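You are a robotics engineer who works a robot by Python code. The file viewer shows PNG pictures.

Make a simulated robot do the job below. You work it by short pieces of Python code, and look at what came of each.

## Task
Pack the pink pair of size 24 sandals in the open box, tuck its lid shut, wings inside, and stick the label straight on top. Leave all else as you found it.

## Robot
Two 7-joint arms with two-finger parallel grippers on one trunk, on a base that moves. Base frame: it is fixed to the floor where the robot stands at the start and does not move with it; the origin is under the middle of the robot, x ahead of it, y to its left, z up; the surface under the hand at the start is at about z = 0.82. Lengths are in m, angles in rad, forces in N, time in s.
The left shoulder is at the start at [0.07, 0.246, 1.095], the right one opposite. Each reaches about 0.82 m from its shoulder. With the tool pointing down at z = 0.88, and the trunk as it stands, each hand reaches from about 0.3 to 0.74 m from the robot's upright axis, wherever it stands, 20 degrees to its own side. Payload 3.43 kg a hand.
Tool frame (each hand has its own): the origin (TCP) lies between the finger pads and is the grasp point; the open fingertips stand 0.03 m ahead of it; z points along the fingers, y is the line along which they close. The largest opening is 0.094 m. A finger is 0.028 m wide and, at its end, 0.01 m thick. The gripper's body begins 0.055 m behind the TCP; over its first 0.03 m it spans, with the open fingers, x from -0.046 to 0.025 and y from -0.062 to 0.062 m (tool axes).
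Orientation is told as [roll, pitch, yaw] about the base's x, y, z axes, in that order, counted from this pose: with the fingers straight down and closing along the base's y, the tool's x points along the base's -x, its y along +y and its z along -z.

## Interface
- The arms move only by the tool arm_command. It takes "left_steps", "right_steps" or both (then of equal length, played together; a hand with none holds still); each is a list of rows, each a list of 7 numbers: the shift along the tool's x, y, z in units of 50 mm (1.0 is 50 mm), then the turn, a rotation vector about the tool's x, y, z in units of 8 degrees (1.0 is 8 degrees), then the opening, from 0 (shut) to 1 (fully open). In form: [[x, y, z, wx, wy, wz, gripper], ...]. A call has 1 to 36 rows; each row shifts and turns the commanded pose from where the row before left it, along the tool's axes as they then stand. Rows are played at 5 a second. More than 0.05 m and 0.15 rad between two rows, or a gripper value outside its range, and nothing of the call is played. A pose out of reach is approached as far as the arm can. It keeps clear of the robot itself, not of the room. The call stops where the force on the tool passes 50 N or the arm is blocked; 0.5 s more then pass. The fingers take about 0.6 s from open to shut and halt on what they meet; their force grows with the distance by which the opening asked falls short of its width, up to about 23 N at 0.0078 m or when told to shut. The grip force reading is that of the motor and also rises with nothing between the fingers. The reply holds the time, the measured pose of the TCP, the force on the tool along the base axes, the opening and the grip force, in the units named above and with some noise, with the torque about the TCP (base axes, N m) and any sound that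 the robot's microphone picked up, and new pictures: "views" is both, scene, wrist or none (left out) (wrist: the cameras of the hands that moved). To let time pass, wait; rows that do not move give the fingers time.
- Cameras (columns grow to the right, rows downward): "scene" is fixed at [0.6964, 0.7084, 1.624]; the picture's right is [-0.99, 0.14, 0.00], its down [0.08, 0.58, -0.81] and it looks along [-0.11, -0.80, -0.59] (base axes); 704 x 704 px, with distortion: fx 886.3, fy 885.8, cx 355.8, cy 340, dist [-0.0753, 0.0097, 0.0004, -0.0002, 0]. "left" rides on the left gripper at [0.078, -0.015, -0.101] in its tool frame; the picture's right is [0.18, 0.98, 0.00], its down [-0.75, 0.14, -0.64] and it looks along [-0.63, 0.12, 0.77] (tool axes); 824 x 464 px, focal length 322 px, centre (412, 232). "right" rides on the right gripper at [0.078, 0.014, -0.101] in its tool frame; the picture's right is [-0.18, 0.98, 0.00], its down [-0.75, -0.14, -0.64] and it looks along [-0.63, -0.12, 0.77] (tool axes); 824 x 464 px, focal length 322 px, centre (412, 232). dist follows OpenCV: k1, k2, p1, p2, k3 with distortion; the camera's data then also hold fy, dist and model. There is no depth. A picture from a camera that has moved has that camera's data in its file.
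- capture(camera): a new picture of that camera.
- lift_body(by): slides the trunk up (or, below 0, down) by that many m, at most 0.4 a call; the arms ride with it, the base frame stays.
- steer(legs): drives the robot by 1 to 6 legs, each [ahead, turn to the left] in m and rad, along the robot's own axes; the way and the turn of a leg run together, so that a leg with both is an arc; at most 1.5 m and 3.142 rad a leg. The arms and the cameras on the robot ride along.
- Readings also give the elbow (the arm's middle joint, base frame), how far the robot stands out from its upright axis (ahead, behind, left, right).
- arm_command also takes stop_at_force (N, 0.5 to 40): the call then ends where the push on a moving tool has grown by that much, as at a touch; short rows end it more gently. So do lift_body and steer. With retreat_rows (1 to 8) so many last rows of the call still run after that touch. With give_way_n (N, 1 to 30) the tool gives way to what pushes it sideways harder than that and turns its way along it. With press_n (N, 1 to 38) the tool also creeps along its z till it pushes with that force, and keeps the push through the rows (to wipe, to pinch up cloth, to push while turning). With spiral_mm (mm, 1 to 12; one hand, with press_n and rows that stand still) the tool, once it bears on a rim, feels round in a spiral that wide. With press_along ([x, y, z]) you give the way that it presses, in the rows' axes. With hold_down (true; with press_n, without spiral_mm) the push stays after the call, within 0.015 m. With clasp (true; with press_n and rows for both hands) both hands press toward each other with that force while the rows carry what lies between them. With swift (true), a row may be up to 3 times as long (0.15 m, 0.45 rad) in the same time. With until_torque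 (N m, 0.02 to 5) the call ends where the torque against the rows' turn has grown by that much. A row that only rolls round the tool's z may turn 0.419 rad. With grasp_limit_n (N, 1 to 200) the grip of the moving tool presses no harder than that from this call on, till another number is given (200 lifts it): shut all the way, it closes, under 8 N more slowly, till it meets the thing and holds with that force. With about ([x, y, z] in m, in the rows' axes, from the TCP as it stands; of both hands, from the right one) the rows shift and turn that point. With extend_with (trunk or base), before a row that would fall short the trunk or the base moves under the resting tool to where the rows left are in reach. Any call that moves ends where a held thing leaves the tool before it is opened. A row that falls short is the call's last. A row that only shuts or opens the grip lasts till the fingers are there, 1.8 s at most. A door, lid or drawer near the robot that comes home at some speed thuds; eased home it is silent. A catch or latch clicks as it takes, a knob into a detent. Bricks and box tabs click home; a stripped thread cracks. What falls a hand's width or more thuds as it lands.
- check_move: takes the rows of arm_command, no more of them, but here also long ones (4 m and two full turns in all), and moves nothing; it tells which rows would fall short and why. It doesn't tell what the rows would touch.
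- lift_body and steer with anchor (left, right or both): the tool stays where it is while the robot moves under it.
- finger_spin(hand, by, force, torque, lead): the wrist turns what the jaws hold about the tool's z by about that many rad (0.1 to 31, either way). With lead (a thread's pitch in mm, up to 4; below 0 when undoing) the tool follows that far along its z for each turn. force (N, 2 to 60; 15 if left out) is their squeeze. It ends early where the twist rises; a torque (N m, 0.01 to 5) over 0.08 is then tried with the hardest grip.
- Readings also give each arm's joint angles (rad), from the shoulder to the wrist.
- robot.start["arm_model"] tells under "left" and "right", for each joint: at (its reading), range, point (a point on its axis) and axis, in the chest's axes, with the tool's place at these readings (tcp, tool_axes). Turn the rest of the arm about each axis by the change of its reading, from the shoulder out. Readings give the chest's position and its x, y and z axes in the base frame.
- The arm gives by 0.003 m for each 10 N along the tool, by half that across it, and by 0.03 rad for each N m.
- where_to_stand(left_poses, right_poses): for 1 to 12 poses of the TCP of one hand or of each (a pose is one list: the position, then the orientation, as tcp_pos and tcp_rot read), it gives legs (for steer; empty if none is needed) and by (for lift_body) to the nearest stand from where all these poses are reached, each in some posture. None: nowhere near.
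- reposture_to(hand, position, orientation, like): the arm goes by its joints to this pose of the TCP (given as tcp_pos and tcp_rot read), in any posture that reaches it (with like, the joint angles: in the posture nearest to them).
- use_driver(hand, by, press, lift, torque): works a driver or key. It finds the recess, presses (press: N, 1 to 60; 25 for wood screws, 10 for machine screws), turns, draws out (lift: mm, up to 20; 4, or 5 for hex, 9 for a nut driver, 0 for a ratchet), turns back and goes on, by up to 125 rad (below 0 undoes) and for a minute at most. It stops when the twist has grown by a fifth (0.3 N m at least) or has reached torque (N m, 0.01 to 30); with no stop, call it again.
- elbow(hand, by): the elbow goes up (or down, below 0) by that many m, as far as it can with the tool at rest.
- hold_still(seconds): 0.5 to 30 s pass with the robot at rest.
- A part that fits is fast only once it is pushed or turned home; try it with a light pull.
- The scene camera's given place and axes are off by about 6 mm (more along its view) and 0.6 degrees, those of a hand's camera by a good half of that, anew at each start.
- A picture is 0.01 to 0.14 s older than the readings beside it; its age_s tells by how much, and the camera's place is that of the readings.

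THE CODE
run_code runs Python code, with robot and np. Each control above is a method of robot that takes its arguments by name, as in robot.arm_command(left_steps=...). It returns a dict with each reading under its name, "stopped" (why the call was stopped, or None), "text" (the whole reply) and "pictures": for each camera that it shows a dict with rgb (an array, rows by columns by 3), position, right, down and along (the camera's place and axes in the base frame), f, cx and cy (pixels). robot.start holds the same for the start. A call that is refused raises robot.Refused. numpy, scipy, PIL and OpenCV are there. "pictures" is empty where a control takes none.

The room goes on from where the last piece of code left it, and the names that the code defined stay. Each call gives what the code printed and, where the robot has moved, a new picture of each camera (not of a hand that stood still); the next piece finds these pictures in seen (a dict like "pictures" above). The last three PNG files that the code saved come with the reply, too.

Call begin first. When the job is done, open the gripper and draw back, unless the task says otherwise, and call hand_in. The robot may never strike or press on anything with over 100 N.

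Request:
begin()

```text
The code runs in /workdir/runs/start0.
time_s: 0.0
left_tcp_pos: [0.4199, 0.0528, 1.0418]
left_tcp_rot: [0.0, -0.001, 0.0]
left_force: [0.6, -0.2, -0.4]
left_moment: [0.02, 0.04, -0.01]
left_grip_width: 0.0942
left_grasp_force: 0.1
left_joint angles: [2.876, 0.01, 0.572, 1.859, 0.176, -1.258, 0.986]
left_elbow: [0.1693, 0.2321, 1.3693]
right_tcp_pos: [0.449, -0.2785, 1.0575]
right_tcp_rot: [-0.001, 0.0, -0.001]
right_force: [0.7, -0.4, 0.0]
right_moment: [-0.01, 0.02, 0.0]
right_grip_width: 0.0938
right_grasp_force: 0.0
right_joint angles: [2.96, -0.246, -0.243, 1.915, 0.682, -1.325, 0.031]
right_elbow: [0.1497, -0.182, 1.366]
trunk travel left (down, up): [-0.675, 0.165]
robot x, y, heading: [0.0002, -0.0025, -0.0]
stands out: [0.496, 0.272, 0.311, 0.341]
chest position: [0.0006, -0.0003, 1.0947]
chest axes: [[1.0, 0.0, -0.0001], [0.0, 1.0, 0.0], [0.0001, 0.0, 1.0]]
at 0 s; pictures: scene, right, left
```

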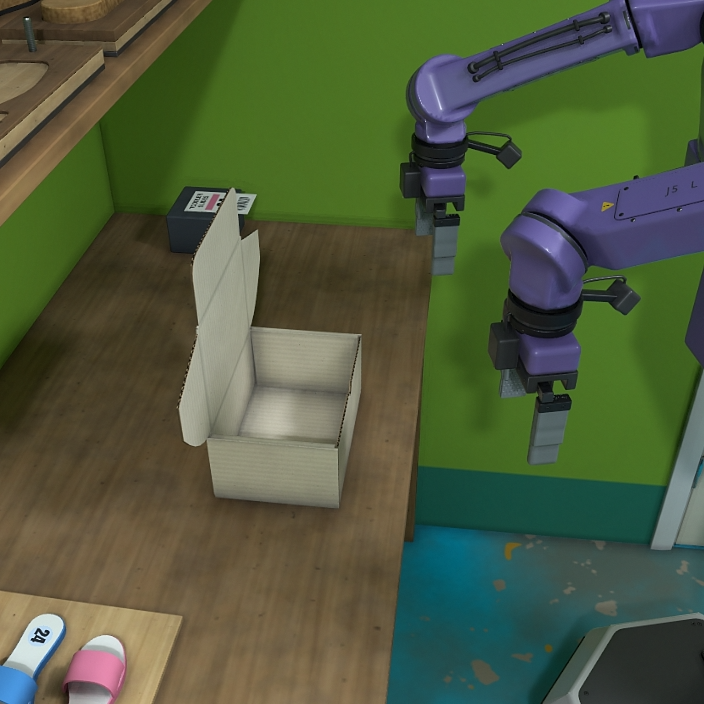

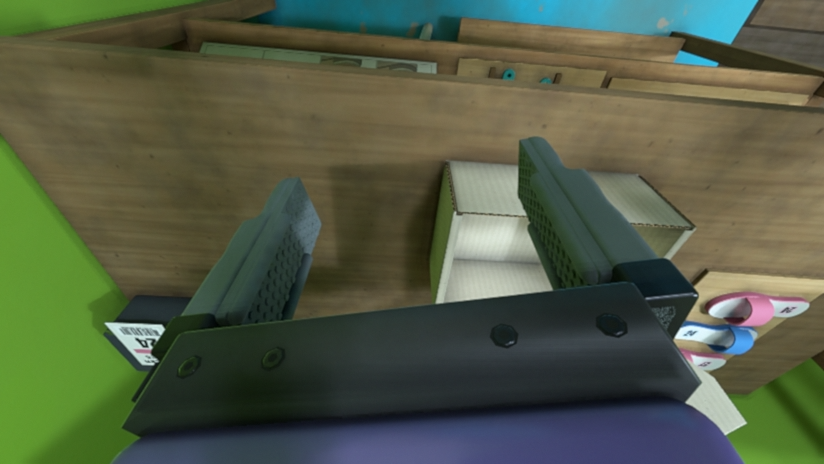

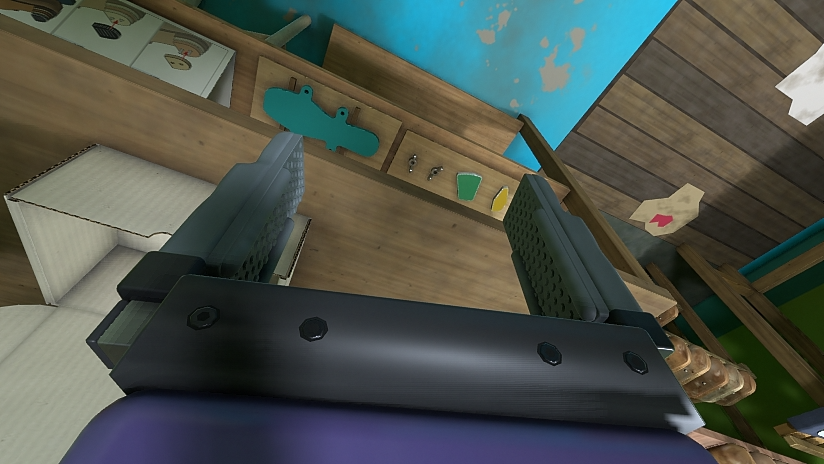

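```python
import numpy as np, cv2
from PIL import Image
s=robot.start
print({k:v for k,v in s.items() if k not in('pictures','text')})
for k,p in s['pictures'].items():
    print(k,{a:(b if a!='rgb' else b.shape) for a,b in p.items()})
def save(name,rgb,box=None,scale=1):
    im=Image.fromarray(rgb)
    if box: im=im.crop(box)
    if scale!=1: im=im.resize((int(im.width*scale),int(im.height*scale)),Image.LANCZOS)
    im.save(name)
save('a.png',s['pictures']['scene']['rgb'],(140,160,400,520),3.5)
save('b.png',s['pictures']['right']['rgb'],(412,130,824,464),2.5)
```

```text
{'stopped': None, 'time_s': 0.0, 'left_tcp_pos': [0.4199, 0.0528, 1.0418], 'left_tcp_rot': [0.0, -0.001, 0.0], 'left_force': [0.6, -0.2, -0.4], 'left_moment': [0.02, 0.04, -0.01], 'left_grip_width': 0.0942, 'left_grasp_force': 0.1, 'left_joint angles': [2.876, 0.01, 0.572, 1.859, 0.176, -1.258, 0.986], 'left_elbow': [0.1693, 0.2321, 1.3693], 'right_tcp_pos': [0.449, -0.2785, 1.0575], 'right_tcp_rot': [-0.001, 0.0, -0.001], 'right_force': [0.7, -0.4, 0.0], 'right_moment': [-0.01, 0.02, 0.0], 'right_grip_width': 0.0938, 'right_grasp_force': 0.0, 'right_joint angles': [2.96, -0.246, -0.243, 1.915, 0.682, -1.325, 0.031], 'right_elbow': [0.1497, -0.182, 1.366], 'trunk travel left (down, up)': [-0.675, 0.165], 'robot x, y, heading': [0.0002, -0.0025, -0.0], 'stands out': [0.496, 0.272, 0.311, 0.341], 'chest position': [0.0006, -0.0003, 1.0947], 'chest axes': [[1.0, 0.0, -0.0001], [0.0, 1.0, 0.0], [0.0001, 0.0, 1.0]], 'arm_model': {'left': {'at': [2.87578, 0.01134, 0.5716, 1.85912, 0.17575, -1.25838, 0.98663], 'range': [[-1.15192, 2.96706], [-0.40143, 2.56563], [-2.56563, 2.56563], [0.03491, 2.51327], [-2.86234, 2.86234], [-2.86234, 2.86234], [-3.00197, 3.00197]], 'point': [[0.0699, 0.1771, 0.0001], [0.0699,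 0.2463, 0.0001], [0.0927, 0.2473, 0.0839], [0.17, 0.2336, 0.273], [0.2598, 0.1735, 0.2472], [0.4201, 0.0548, 0.138], [0.4201, 0.0548, 0.083]], 'axis': [[0.0, -1.0, 0.0], [-0.9649, 0.0, 0.2627], [-0.2626, -0.0113, -0.9648], [0.5195, 0.841, -0.1513], [-0.7049, 0.5218, 0.4805], [-0.7223, -0.4776, 0.5001], [-0.0001, 0.0, 1.0]], 'slides': [False, False, False, False, False, False, False], 'tcp': [0.4201, 0.0548, -0.052], 'tool_axes': [[-1.0, -0.0001, -0.0001], [-0.0001, 1.0, 0.0], [0.0001, 0.0, -1.0]]}, 'right': {'at': [2.96008, -0.24609, -0.2419, 1.91428, 0.68312, -1.3247, 0.03159], 'range': [[-1.15192, 2.96706], [-0.40143, 2.56563], [-2.56563, 2.56563], [0.03491, 2.51327], [-2.86234, 2.86234], [-2.86234, 2.86234], [-3.00197, 3.00197]], 'point': [[0.0699, -0.177, 0.0001], [0.0699, -0.2462, 0.0001], [0.0851, -0.2251, 0.0829], [0.1492, -0.1826, 0.2728], [0.2547, -0.2103, 0.252], [0.448, -0.2787, 0.1537], [0.4481, -0.2787, 0.0987]], 'axis': [[0.0, -1.0, 0.0], [0.9836, 0.0, -0.1804], [0.175, 0.2436, 0.954], [0.1929, 0.9416, -0.2759], [0.8501, -0.3008, -0.4322], [0.0279, -0.8655, -0.5001], [0.0008, 0.0, -1.0]], 'slides': [False, False, False, False, False, False, False], 'tcp': [0.4482, -0.2787, -0.0363], 'tool_axes': [[-1.0, -0.0001, -0.0008], [-0.0001, 1.0, 0.0], [0.0008, 0.0, -1.0]]}}}
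scene {'position': array([0.6964, 0.7084, 1.624 ]), 'right': array([-0.9901,  0.1404,  0.    ]), 'down': array([ 0.0825,  0.5819, -0.8091]), 'along': array([-0.1136, -0.8011, -0.5877]), 'f': 886.3, 'cx': 355.8, 'cy': 340.0, 'fy': 885.8, 'dist': array([-0.0753,  0.0097,  0.0004, -0.0002,  0.    ]), 'model': 'radial', 'age_s': 0.028, 'rgb': (704, 704, 3)}
right {'position': array([ 0.3698, -0.262 ,  1.1598]), 'right': array([1.849e-01, 9.827e-01, 4.000e-04]), 'down': array([ 0.753 , -0.1421,  0.6424]), 'along': array([ 0.6314, -0.1185, -0.7664]), 'f': 322.1, 'cx': 412.0, 'cy': 232.0, 'age_s': 0.038, 'rgb': (464, 824, 3)}
left {'position': array([0.3427, 0.0394, 1.144 ]), 'right': array([-1.847e-01,  9.828e-01,  7.000e-04]), 'down': array([0.7544, 0.1414, 0.641 ]), 'along': array([ 0.6299,  0.1189, -0.7675]), 'f': 322.1, 'cx': 412.0, 'cy': 232.0, 'age_s': 0.021, 'rgb': (464, 824, 3)}
at 0 s; pictures: a.png, b.png
```

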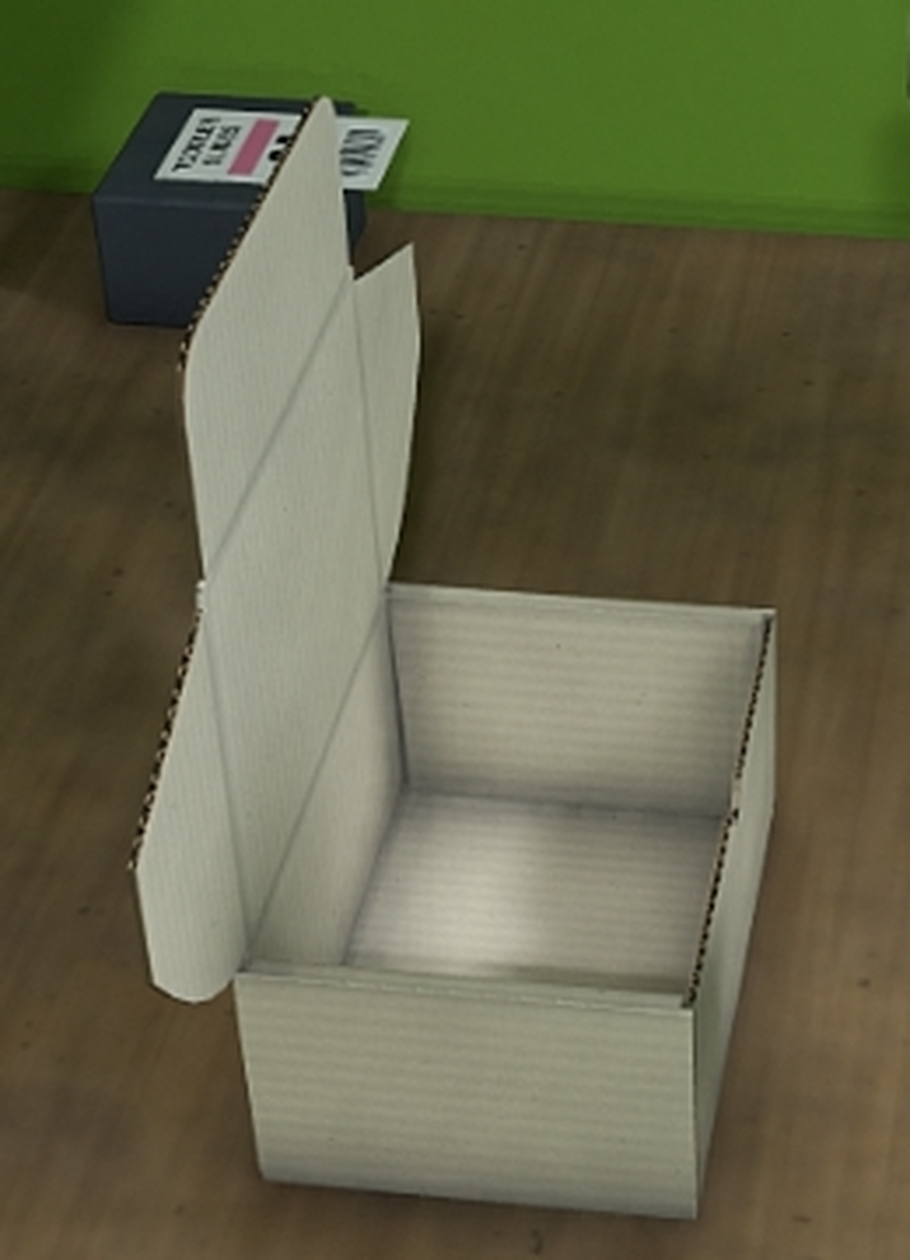

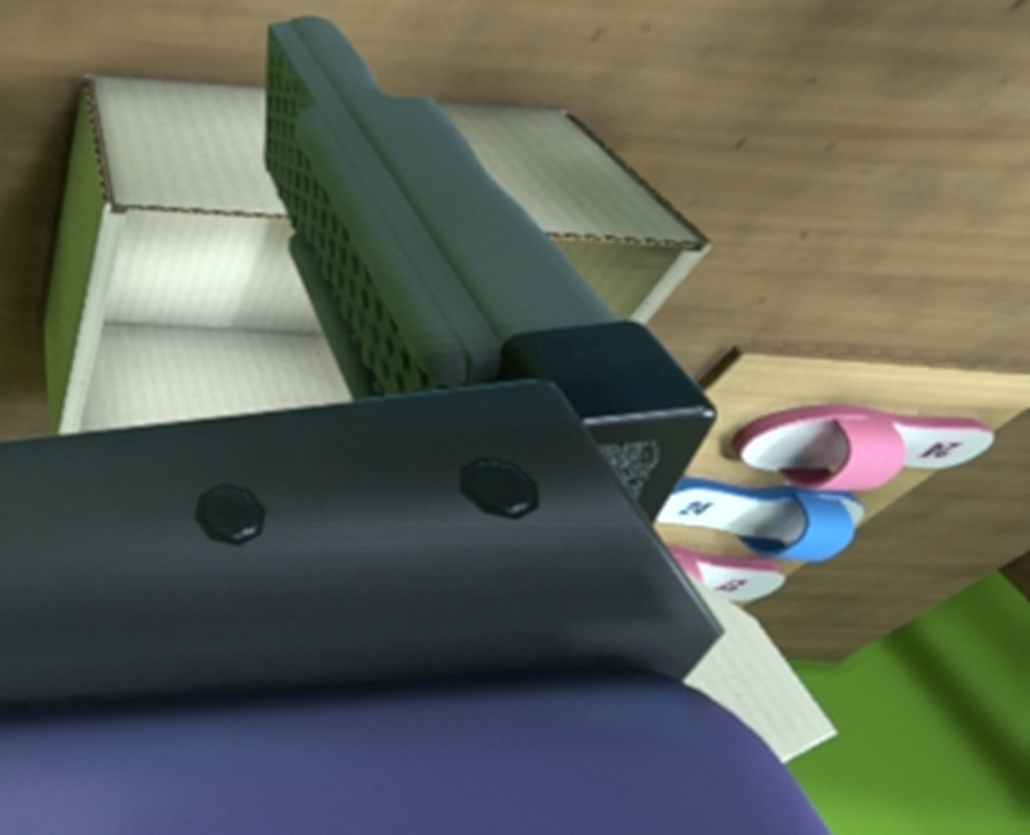

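```python
from scipy.spatial.transform import Rotation as Rot
def ray(p,u,v):
    fy=p.get('fy',p['f'])
    if 'dist' in p:
        K=np.array([[p['f'],0,p['cx']],[0,fy,p['cy']],[0,0,1]])
        x,y=cv2.undistortPoints(np.array([[[u,v]]],float),K,np.array(p['dist']))[0,0]
    else:
        x,y=(u-p['cx'])/p['f'],(v-p['cy'])/fy
    d=np.array(p['right'])*x+np.array(p['down'])*y+np.array(p['along'])
    return np.array(p['position']),d/np.linalg.norm(d)
def onz(p,u,v,z):
    o,d=ray(p,u,v); return o+d*(z-o[2])/d[2]
def onplane(p,u,v,P,n):
    o,d=ray(p,u,v); return o+d*np.dot(np.array(P)-o,n)/np.dot(d,n)
def proj(p,X):
    X=np.array(X,float)-np.array(p['position'])
    x,y,z=X@np.array(p['right']),X@np.array(p['down']),X@np.array(p['along'])
    x=x/z;y=y/z
    if 'dist' in p:
        k1,k2,p1,p2,k3=p['dist']; r2=x*x+y*y
        f=1+k1*r2+k2*r2*r2+k3*r2**3
        x,y=x*f+2*p1*x*y+p2*(r2+2*x*x),y*f+p1*(r2+2*y*y)+2*p2*x*y
    return np.array([p['f']*x+p['cx'],p.get('fy',p['f'])*y+p['cy']]).T
def tri(*obs):
    A=np.zeros((3,3));b=np.zeros(3);rs=[]
    for p,u,v in obs:
        o,d=ray(p,u,v);M=np.eye(3)-np.outer(d,d);A+=M;b+=M@o;rs.append((o,M))
    X=np.linalg.solve(A,b)
    return X.round(4),[round(float(np.linalg.norm(M@(X-o))),4) for o,M in rs]
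np.set_printoptions(precision=4,suppress=True)
S0=s['pictures']['scene'];R0=s['pictures']['right'];L0=s['pictures']['left']
def c(u,v): return 140+u/3.5,160+v/3.5
def cr(u,v): return 412+u/2.5,130+v/2.5
print('FR top',tri((S0,*c(775,610)),(R0,*cr(108,208)),(L0,4,197)))
print('FL top',tri((S0,*c(695,1008)),(R0,*cr(710,245)),(L0,311,219)))
print('FL bot',tri((S0,*c(697,1218)),(R0,*cr(566,112))))
print('FR bot',tri((S0,*c(773,815)),(R0,*cr(86,76)),(L0,97,144)))
for n,(u,v) in dict(edge1=(432,235),edge2=(388,700),back=(115,212),board=(182,616),pink=(105,636),blue=(50,615),BLbot=(215,497),disp=(171,251)).items(): print(n,onz(S0,u,v,0.82))
```

```text
FR top (array([ 0.5494, -0.2575,  0.9243]), [0.0023, 0.0019, 0.0027])
FL top (array([ 0.5939, -0.0354,  0.9061]), [0.022, 0.0234, 0.0428])
FL bot (array([ 0.6096, -0.036 ,  0.8262]), [0.0018, 0.0018])
FR bot (array([ 0.5498, -0.2574,  0.8227]), [0.0025, 0.0022, 0.0032])
edge1 [ 0.3551 -0.695   0.82  ]
edge2 [0.595  0.2223 0.82  ]
back [ 0.945  -0.8729  0.82  ]
board [0.7999 0.0919 0.82  ]
pink [0.8816 0.1074 0.82  ]
blue [0.9439 0.0723 0.82  ]
BLbot [ 0.7612 -0.0827  0.82  ]
disp [ 0.832  -0.7043  0.82  ]
at 0 s; pictures: none, as the robot has not moved
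```

```python
RD=np.diag([-1.,1.,-1.])
ST=dict(s)
GR={'left':1.0,'right':1.0}
def upd(r):
    for k,v in r.items():
        if k not in('pictures','text'): ST[k]=v
    return r
def rpy2R(r): return Rot.from_euler('xyz',r).as_matrix()@RD
def R2rpy(R): return Rot.from_matrix(R@RD.T).as_euler('xyz')
def pose(h): return np.array(ST[h+'_tcp_pos']),rpy2R(ST[h+'_tcp_rot'])
def mkrows(p0,R0,wps,g,step=0.03,rstep=0.12,n=None):
    rows=[];p=p0.copy();R=R0.copy()
    for w in wps:
        p1=np.array(w[0],float) if w[0] is not None else p.copy();R1=w[1] if len(w)>1 and w[1] is not None else R.copy()
        g1=w[2] if len(w)>2 and w[2] is not None else g
        rv=Rot.from_matrix(R.T@R1).as_rotvec()
        k=n or max(1,int(np.ceil(max(np.linalg.norm(p1-p)/step,np.linalg.norm(rv)/rstep)-1e-9)))
        dp=(p1-p)/k;dR=Rot.from_rotvec(rv/k).as_matrix()
        for i in range(k):
            rows.append([*(R.T@dp/0.05),*(rv/k/np.radians(8)),float(g1)])
            R=R@dR
        p=p1;R=R1;g=g1
    return [[float(x) for x in r] for r in rows],g
def brief(r,hs=('left','right')):
    out=[f"t={r.get('time_s')} stop={r.get('stopped')}"]
    for h in hs:
        if h+'_tcp_pos' in r: out.append(f"{h}: p={r[h+'_tcp_pos']} r={r[h+'_tcp_rot']} F={r[h+'_force']} w={r[h+'_grip_width']} gf={r[h+'_grasp_force']}")
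    known=('time_s','left_','right_','trunk','robot x','stands','chest')
    ex=[l for l in r['text'].split('\n') if l.strip() and not l.startswith(known)]
    print(' | '.join(out+ex))
def path(h,wps,step=0.03,rstep=0.12,hold=0,quiet=False,**kw):
    p,R=pose(h)
    rows,g=mkrows(p,R,wps,GR[h],step,rstep)
    rows+= [[0,0,0,0,0,0,g]]*hold
    r=None
    for i in range(0,len(rows),36):
        r=upd(robot.arm_command(**{h+'_steps':rows[i:i+36]},**kw))
        if r['stopped']: break
    GR[h]=g
    if not quiet: brief(r,(h,))
    return r
def go(h,p=None,R=None,g=None,**kw): return path(h,[(p,R,g)],**kw)
def chk(h,wps):
    p,R=pose(h);rows,g=mkrows(p,R,wps,GR[h],0.05,0.15)
    if len(rows)>36: rows,g=mkrows(p,R,wps,GR[h],0.15,0.45)
    r=robot.check_move(**{h+'_steps':rows});print(r['text']);return r
def cap(cam):
    r=robot.capture(camera=cam);upd(r);return r['pictures'][cam]
Rl=rpy2R([0,-0.6,0])
chk('left',[([0.45,0.2,1.15],Rl)])
```

```text
every row is in reach
at 0 s; pictures: scene
```

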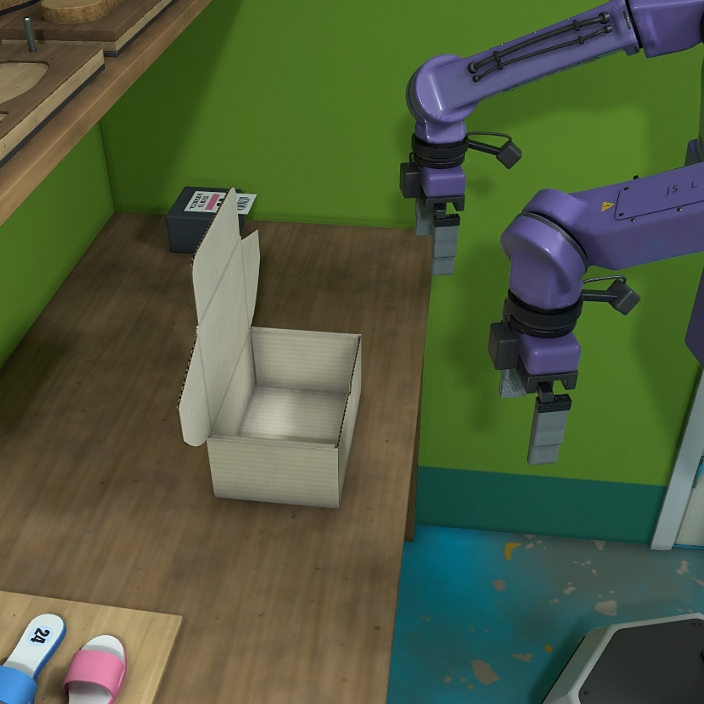

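```python
Rl=rpy2R([0,-0.9,-0.15])
chk('left',[([0.55,0.2,1.12],Rl)])
r=go('left',[0.55,0.2,1.12],Rl)
L1=cap('left')
save('a.png',np.ascontiguousarray(L1['rgb'][::-1,::-1]),None,1.6)
```

```text
every row is in reach
t=2.2 stop=None | left: p=[0.5491, 0.2028, 1.1219] r=[-0.001, -0.896, -0.148] F=[0.2, 0.5, 0.6] w=0.0942 gf=0.0 | left joints allow a turn about the tool's z of: [4.189, -1.745]
at 2 s; pictures: scene, left, a.png
```

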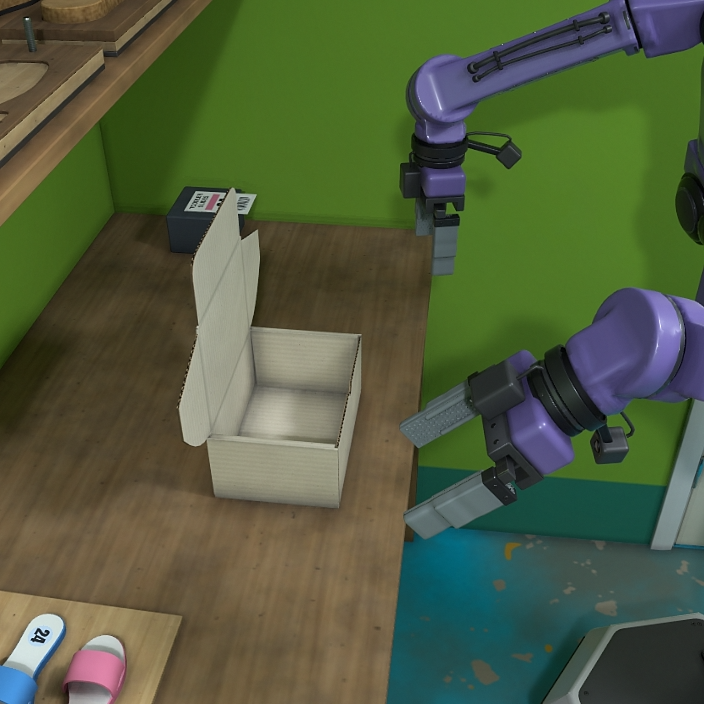

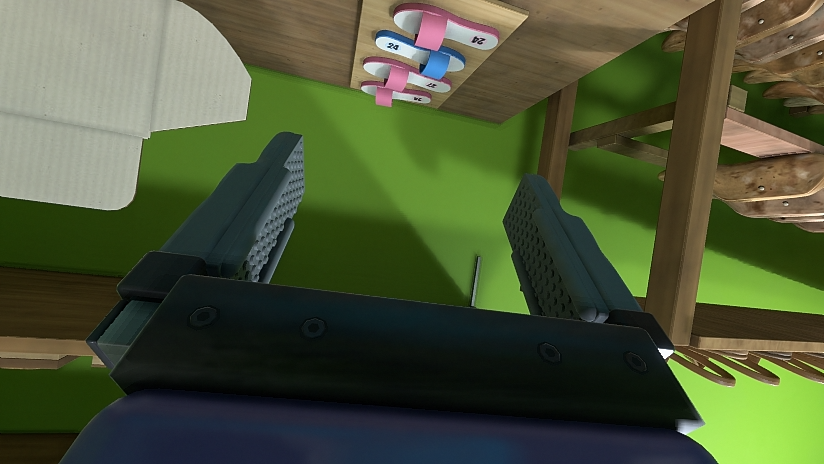

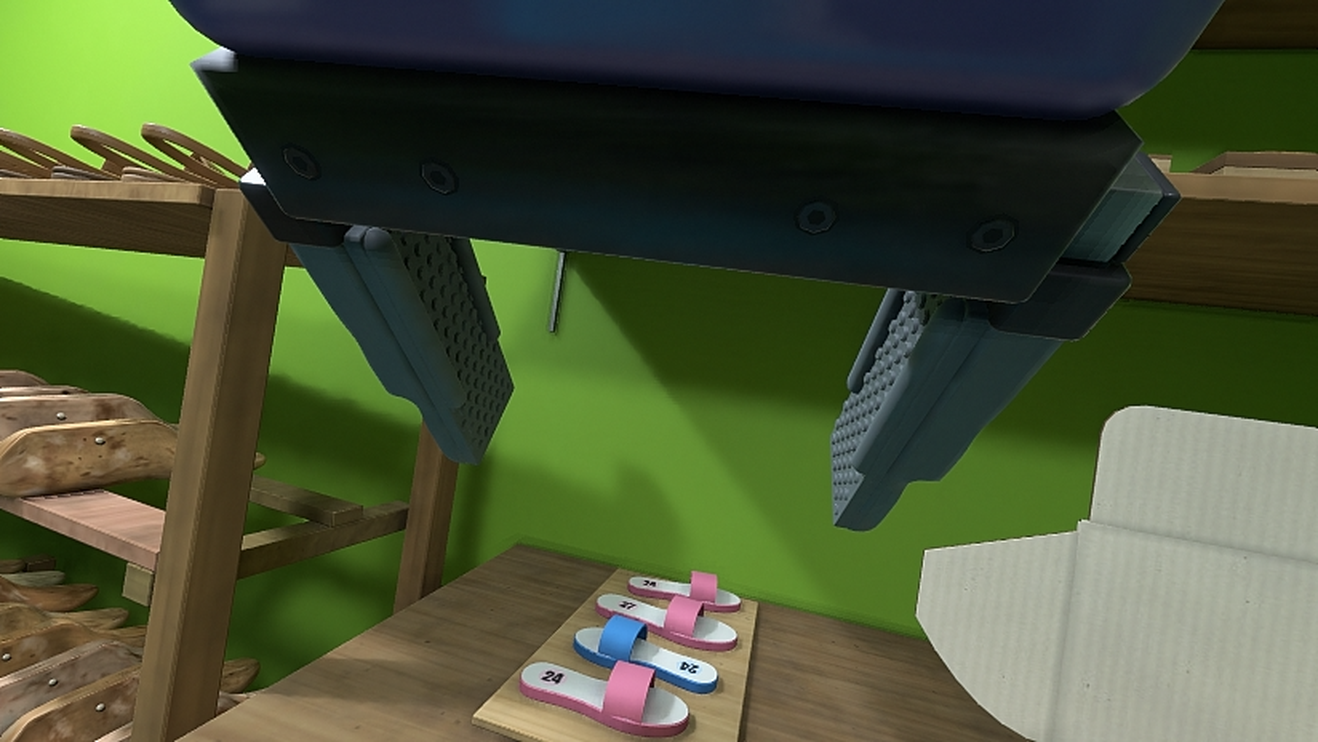

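```python
save('a.png',np.ascontiguousarray(L1['rgb'][::-1,::-1]),(280,335,500,464),5)
for n,(u,v) in dict(boardNL=(528,14),boardFL=(438,108),boardFR=(350,87),tabFL=(500,124),p1heel=(499,40),p1toe=(393,17),p4heel=(431,98),p4toe=(360,87),tabL=(660,33)).items(): print(n,onz(L1,u,v,0.83))
# shelf front lower edge: line in scene cam and left cam
def plane(p,a,b):
    o,d1=ray(p,*a);o,d2=ray(p,*b);n=np.cross(d1,d2);return o,n/np.linalg.norm(n)
def line2(pa,pb):
    (o1,n1),(o2,n2)=pa,pb;d=np.cross(n1,n2);d/=np.linalg.norm(d)
    X=np.linalg.solve(np.array([n1,n2,[0,1,0]]),[n1@o1,n2@o2,0]);return X,d
print(line2(plane(S0,(0,224),(208,5)),plane(L1,(0,337),(85,340))))
a=np.radians(-14.7);U=np.array([np.cos(a),np.sin(a),0]);V=np.array([-np.sin(a),np.cos(a),0])
for u0 in (0.85,0.9,0.95,1.0):
    print(u0,onplane(S0,0,224,U*u0,U),onplane(S0,208,5,U*u0,U),onplane(L1,0,337,U*u0,U))
```

```text
boardNL [0.8392 0.2994 0.83  ]
boardFL [1.193  0.2005 0.83  ]
boardFR [ 1.1383 -0.0006  0.83  ]
tabFL [1.2446 0.3613 0.83  ]
p1heel [0.9006 0.2768 0.83  ]
p1toe [0.8782 0.1208 0.83  ]
p4heel [1.1403 0.1822 0.83  ]
p4toe [1.1313 0.0235 0.83  ]
tabL [0.8444 0.47   0.83  ]
(array([0.8498, 0.    , 1.3119]), array([ 0.2748,  0.9615, -0.0105]))
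0.85 [0.8921 0.0507 1.2863] [ 0.7237 -0.5909  1.2798] [ 0.8017 -0.2938  1.3288]
0.9 [ 0.9195 -0.0417  1.2389] [ 0.7276 -0.7733  1.2315] [ 0.8402 -0.3442  1.3497]
0.95 [ 0.947  -0.134   1.1915] [ 0.7314 -0.9557  1.1832] [ 0.8787 -0.3945  1.3705]
1.0 [ 0.9745 -0.2264  1.1441] [ 0.7353 -1.1381  1.1349] [ 0.9171 -0.4448  1.3914]
at 2 s; pictures: a.png
```

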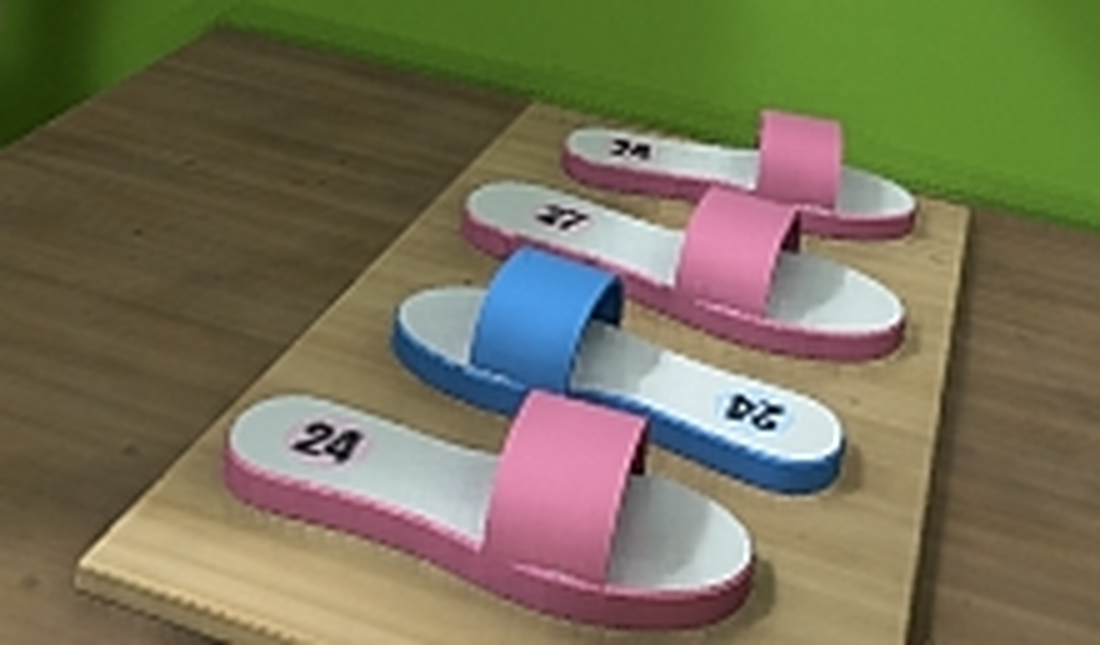

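```python
Rr=rpy2R([0,0.45,0])
chk('right',[([0.36,-0.2,1.05],Rr)])
r=go('right',[0.36,-0.2,1.05],Rr)
R1=cap('right');print(ST['stands out'])
save('a.png',np.ascontiguousarray(R1['rgb'][::-1,::-1]),None,1.6)
```

```text
right hand would fall short: row 2, 3, 4 (row 2: the arm would meet the robot's body; short by 0.026 m and 0.105 rad; another posture of the arm reaches the last pose; with extend_with the robot looks for a place from which the rows are in reach)
t=3.3 stop=None | right: p=[0.4236, -0.2577, 1.057] r=[-0.001, 0.115, -0.001] F=[0.1, 0.0, -0.5] w=0.0938 gf=0.1 | right hand out of reach, approached as far as the arm can: row 2 (row 2: the arm would meet the robot's body; short by 0.029 m and 0.105 rad) | right joints allow a turn about the tool's z of: [0.0, -2.967]
[0.589, 0.272, 0.537, 0.32]
at 3 s; pictures: scene, right, a.png
```

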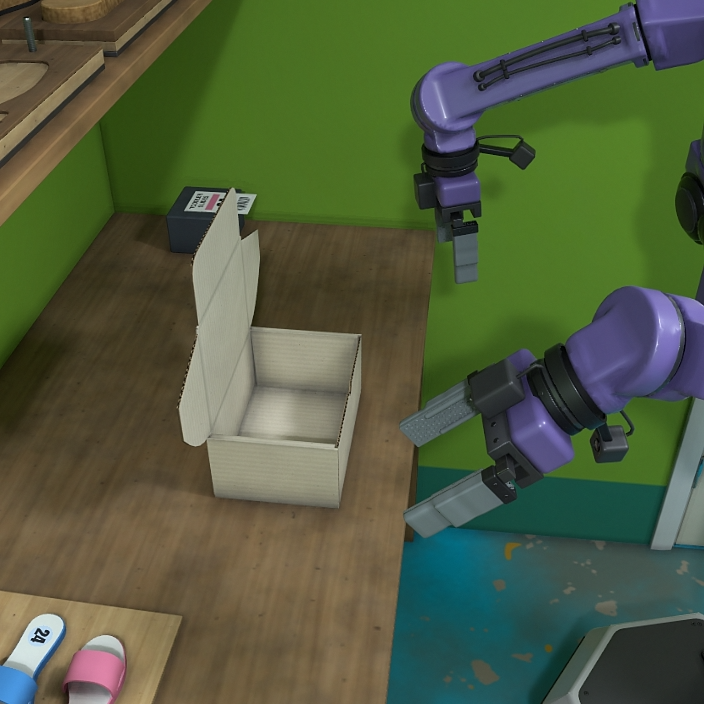

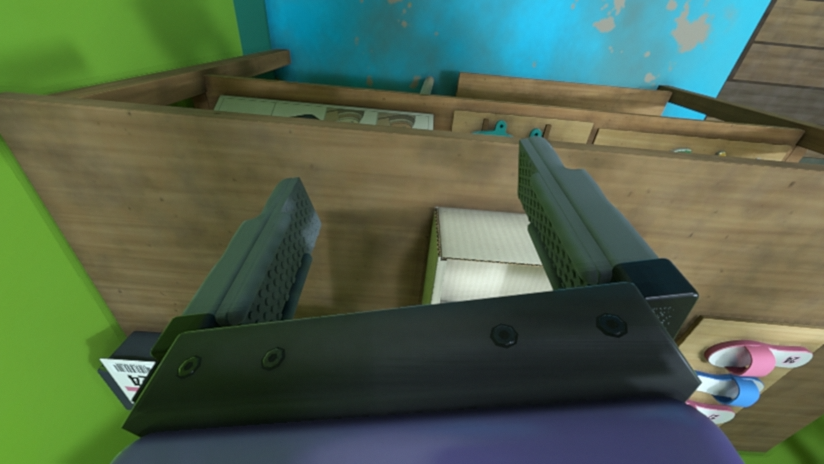

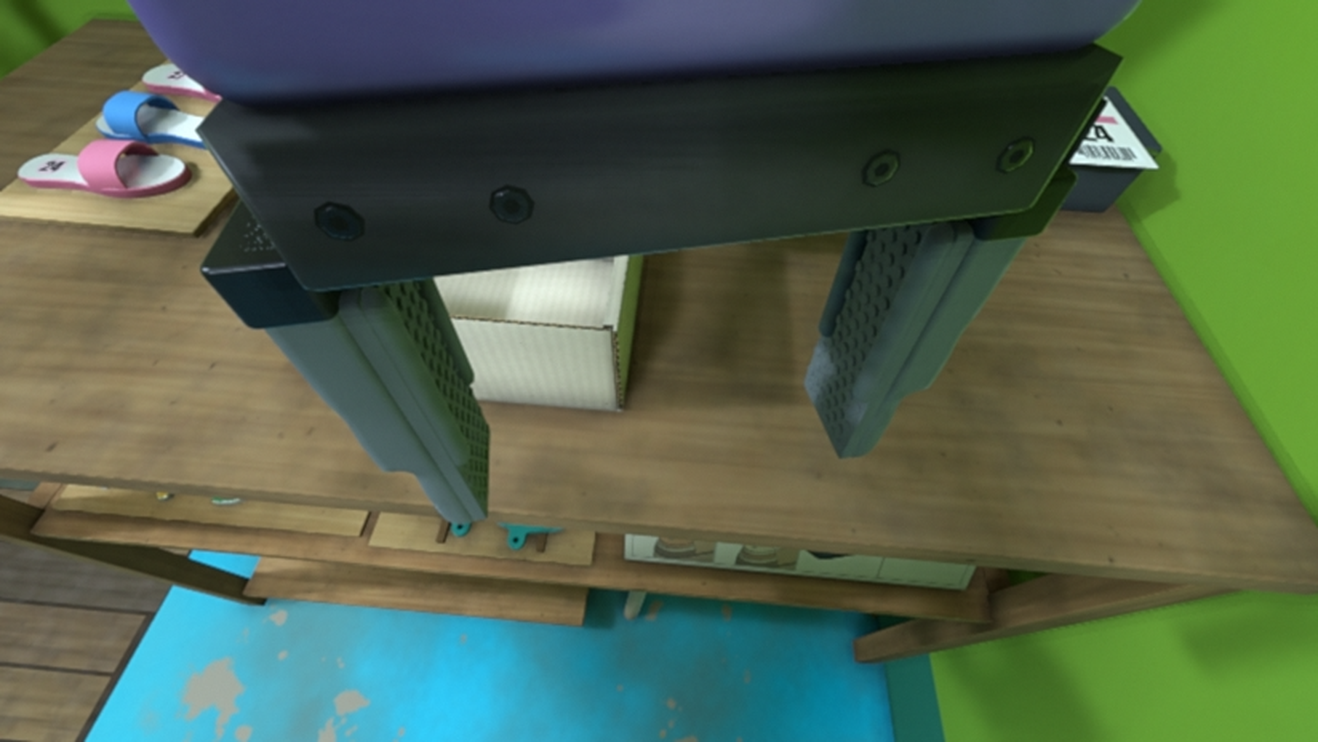

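```python
def uv(X): X=np.array(X);return np.array([X@U,X@V,X[2]])
def T(u,v,z): return U*u+V*v+np.array([0,0,z])
for n,o in dict(plankR=((R0,462,17),(R1,460,72),(L0,333,24)),boardcorner=((R0,459,59),(R1,454,110),(L0,259,57)),boxlow=((R0,436,63),(R1,433,114),(L0,236,52))).items():
    X,e=tri(*o);print(n,uv(X),e)
for n,(p,u,v) in dict(legR=(R1,288,50),legL=(R1,660,86),plank=(R1,460,72),legS=(S0,413,541),legL0=(L0,520,114),wall=(R1,243,55),wall2=(R1,236,0)).items(): print(n,uv(onz(p,u,v,0)))
for u,v in((0,93),(400,131),(820,165)): print(uv(onz(R1,u,v,.82)))
for z in (0.15,0.2,0.25,0.3):
    print(z,[onz(S0,u,v,z) for u,v in((587,632),(612,623),(703,614),(545,700))])
AM=robot.start['arm_model']
def fk(h,q):
    m=AM[h];R=np.eye(3);t=np.zeros(3);pts=[];axs=[]
    for i in range(7):
        P=np.array(m['point'][i]);ax=np.array(m['axis'][i]);ax=ax/np.linalg.norm(ax)
        pts.append(R@P+t);axs.append(R@ax)
        Ri=Rot.from_rotvec(ax*(q[i]-m['at'][i])).as_matrix()
        t=R@(P-Ri@P)+t;R=R@Ri
    return R@np.array(m['tcp'])+t,R@np.array(m['tool_axes']).T,np.array(pts),np.array(axs)
def chest(): return np.array(ST['chest position']),np.array(ST['chest axes']).T
for h in('left','right'):
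    cp,cR=chest();p,R,pts,_=fk(h,ST[h+'_joint angles']);print(cR@p+cp,R2rpy(cR@R),ST[h+'_tcp_pos'],ST[h+'_joint angles'],ST[h+'_elbow'])
```

```text
plankR [ 0.5306 -0.0154  0.0992] [0.0019, 0.002, 0.0004]
boardcorner [ 0.553  -0.0651  0.5064] [0.0011, 0.0012, 0.0002]
boxlow [ 0.5647 -0.1053  0.4996] [0.0007, 0.0007, 0.0002]
legR [ 0.5218 -0.5612  0.    ]
legL [0.5333 0.6538 0.    ]
plank [ 0.5425 -0.0056  0.    ]
legS [ 0.5224 -0.5647  0.    ]
legL0 [0.5286 0.6475 0.    ]
wall [ 0.5471 -0.7092  0.    ]
wall2 [ 0.4019 -0.6989  0.    ]
[ 0.5051 -0.5736  0.82  ]
[ 0.5105 -0.1568  0.82  ]
[0.5101 0.3062 0.82  ]
0.15 [array([ 0.0988, -0.2703,  0.15  ]), array([ 0.0422, -0.2828,  0.15  ]), array([-0.1483, -0.2741,  0.15  ]), array([ 0.2257, -0.1399,  0.15  ])]
0.2 [array([ 0.1191, -0.2371,  0.2   ]), array([ 0.0644, -0.2492,  0.2   ]), array([-0.1197, -0.2407,  0.2   ]), array([ 0.2417, -0.1111,  0.2   ])]
0.25 [array([ 0.1394, -0.2039,  0.25  ]), array([ 0.0866, -0.2156,  0.25  ]), array([-0.091 , -0.2074,  0.25  ]), array([ 0.2577, -0.0823,  0.25  ])]
0.3 [array([ 0.1596, -0.1707,  0.3   ]), array([ 0.1088, -0.182 ,  0.3   ]), array([-0.0624, -0.1741,  0.3   ]), array([ 0.2736, -0.0536,  0.3   ])]
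[0.5498 0.2021 1.1217] [ 0.0041 -0.8957 -0.1516] [0.5487, 0.2024, 1.1216] [2.763, 0.888, 0.698, 2.101, -1.424, -0.962, 1.307] [0.1615, 0.4593, 1.2707]
[ 0.4252 -0.2586  1.0575] [-0.0019  0.1149 -0.0021] [0.4236, -0.2577, 1.057] [2.964, -0.333, -0.232, 1.929, 0.784, -1.48, 0.089] [0.1465, -0.1579, 1.3582]
at 3 s; pictures: none, as the robot has not moved
```

```python
YAW=a
RT=Rot.from_euler('z',YAW).as_matrix()
def TR(roll=0,pitch=0,yaw=0): return RT@rpy2R(np.radians([roll,pitch,yaw]))
def ok(h,wps):
    p,R=pose(h);rows,g=mkrows(p,R,wps,GR[h],0.04,0.12)
    if len(rows)>36: rows,g=mkrows(p,R,wps,GR[h],0.15,0.45)
    t=robot.check_move(**{h+'_steps':rows})['text']
    if 'every row is in reach' in t: return True
    print('NOT OK:',t);return False
def sgo(h,p=None,R=None,g=None,**kw):
    if not ok(h,[(p,R,g)]): raise RuntimeError('out of reach')
    return go(h,p,R,g,**kw)
def flip(p): return np.ascontiguousarray(p['rgb'][::-1,::-1])
sgo('left',T(0.55,0.16,1.10),TR(0,-25,0),hold=2)
L2=cap('left')
sgo('left',T(0.55,0.05,1.06),TR(0,-30,0),hold=2)
L3=cap('left')
save('a.png',L2['rgb'],None,1.6);save('b.png',L3['rgb'],None,1.6)
```

```text
t=5.5 stop=None | left: p=[0.5745, 0.0135, 1.0987] r=[-0.002, -0.441, -0.255] F=[0.2, -0.1, -0.1] w=0.0942 gf=0.0 | left joints allow a turn about the tool's z of: [4.538, -2.618]
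t=6.9 stop=None | left: p=[0.544, -0.089, 1.061] r=[0.004, -0.521, -0.26] F=[-0.1, -0.2, 0.7] w=0.0942 gf=0.0 | left joints allow a turn about the tool's z of: [4.712, -1.92]
at 7 s; pictures: scene, left, a.png, b.png
```

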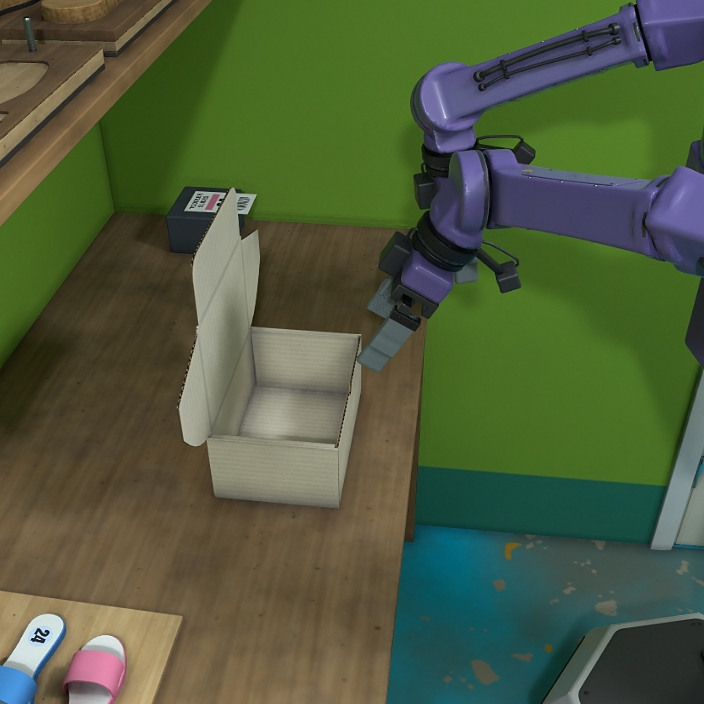

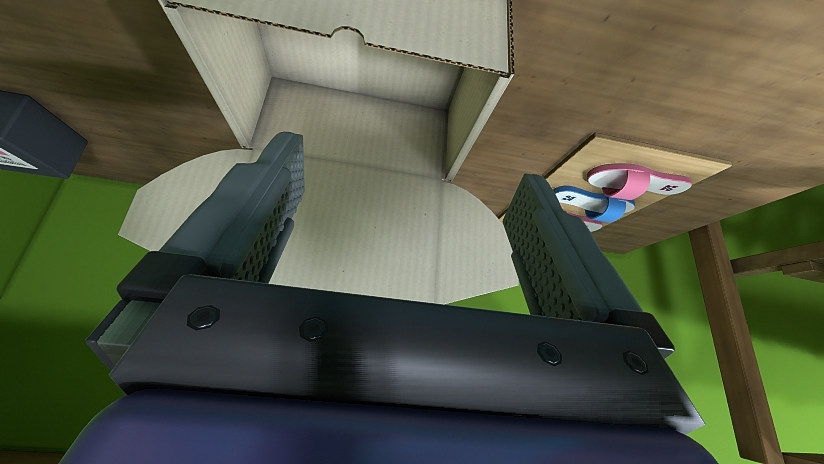

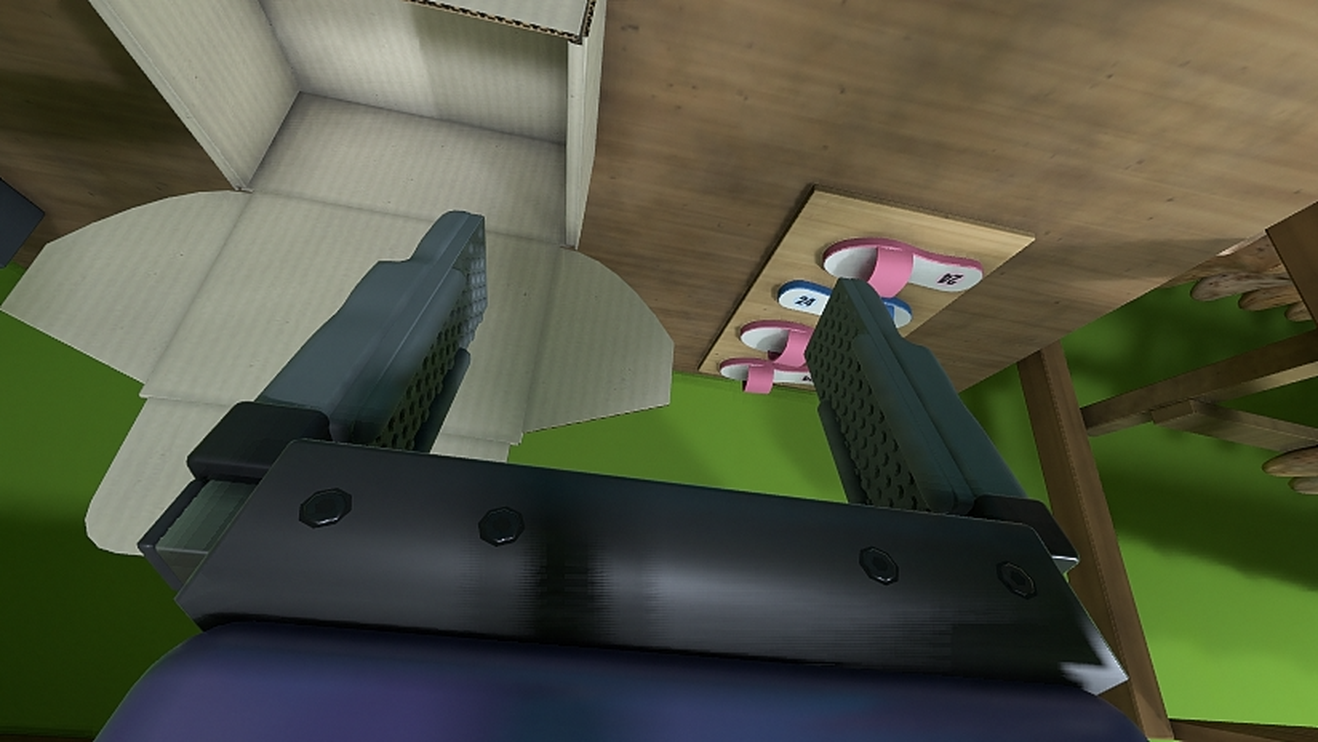

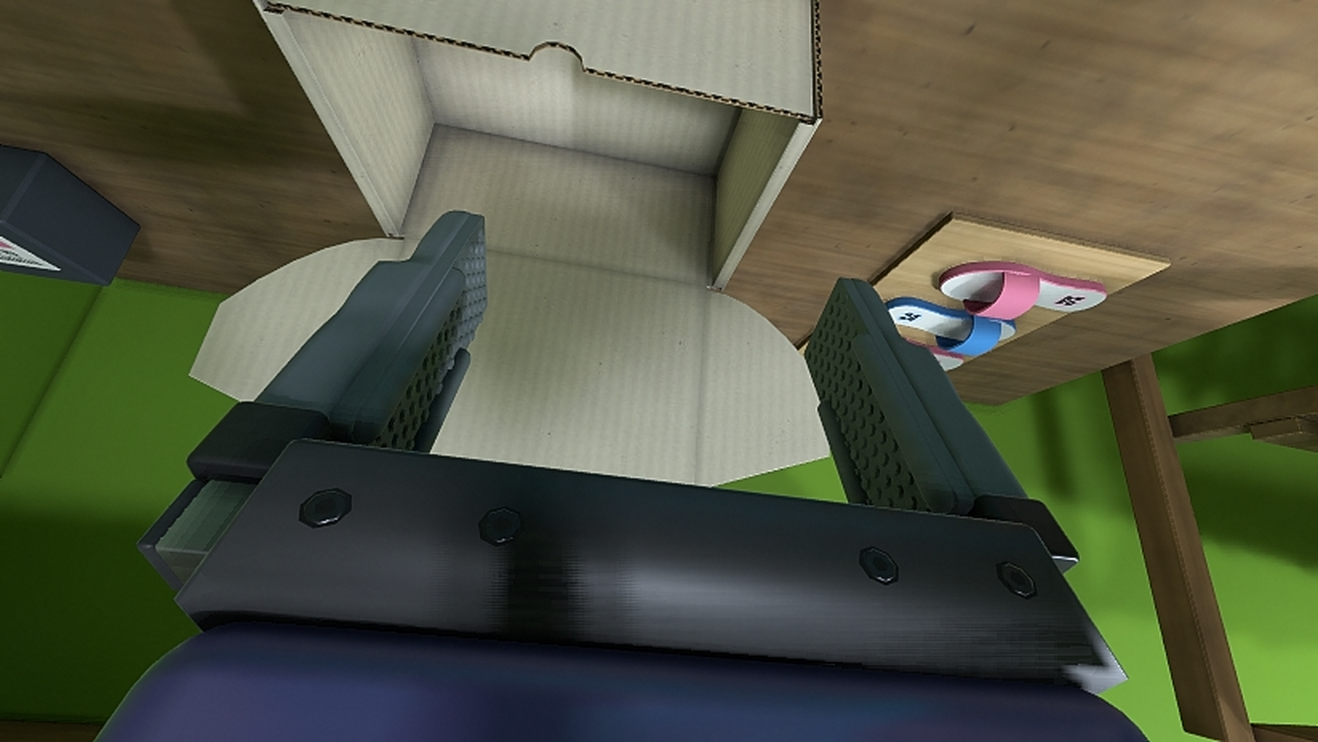

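```python
sgo('left',T(0.55,0.05,1.08),TR(0,-62,0),g=0,hold=4)
L4=cap('left')
sgo('left',T(0.52,0.10,1.10),TR(0,-15,0),g=0,hold=2)
L5=cap('left')
save('a.png',L4['rgb'],(0,0,824,320),2);save('b.png',L5['rgb'],(0,0,824,320),2)
S1=cap('scene')
```

```text
t=8.8 stop=None | left: p=[0.5446, -0.0915, 1.0786] r=[-0.004, -1.081, -0.248] F=[-0.4, 1.0, -0.2] w=0.0 gf=18.5 | left joints allow a turn about the tool's z of: [2.967, -0.873]
t=10.8 stop=None | left: p=[0.5303, -0.0366, 1.1005] r=[-0.001, -0.267, -0.27] F=[0.8, -0.4, 1.0] w=0.0 gf=17.9 | left joints allow a turn about the tool's z of: [5.061, -2.269]
at 11 s; pictures: scene, left, a.png, b.png
```

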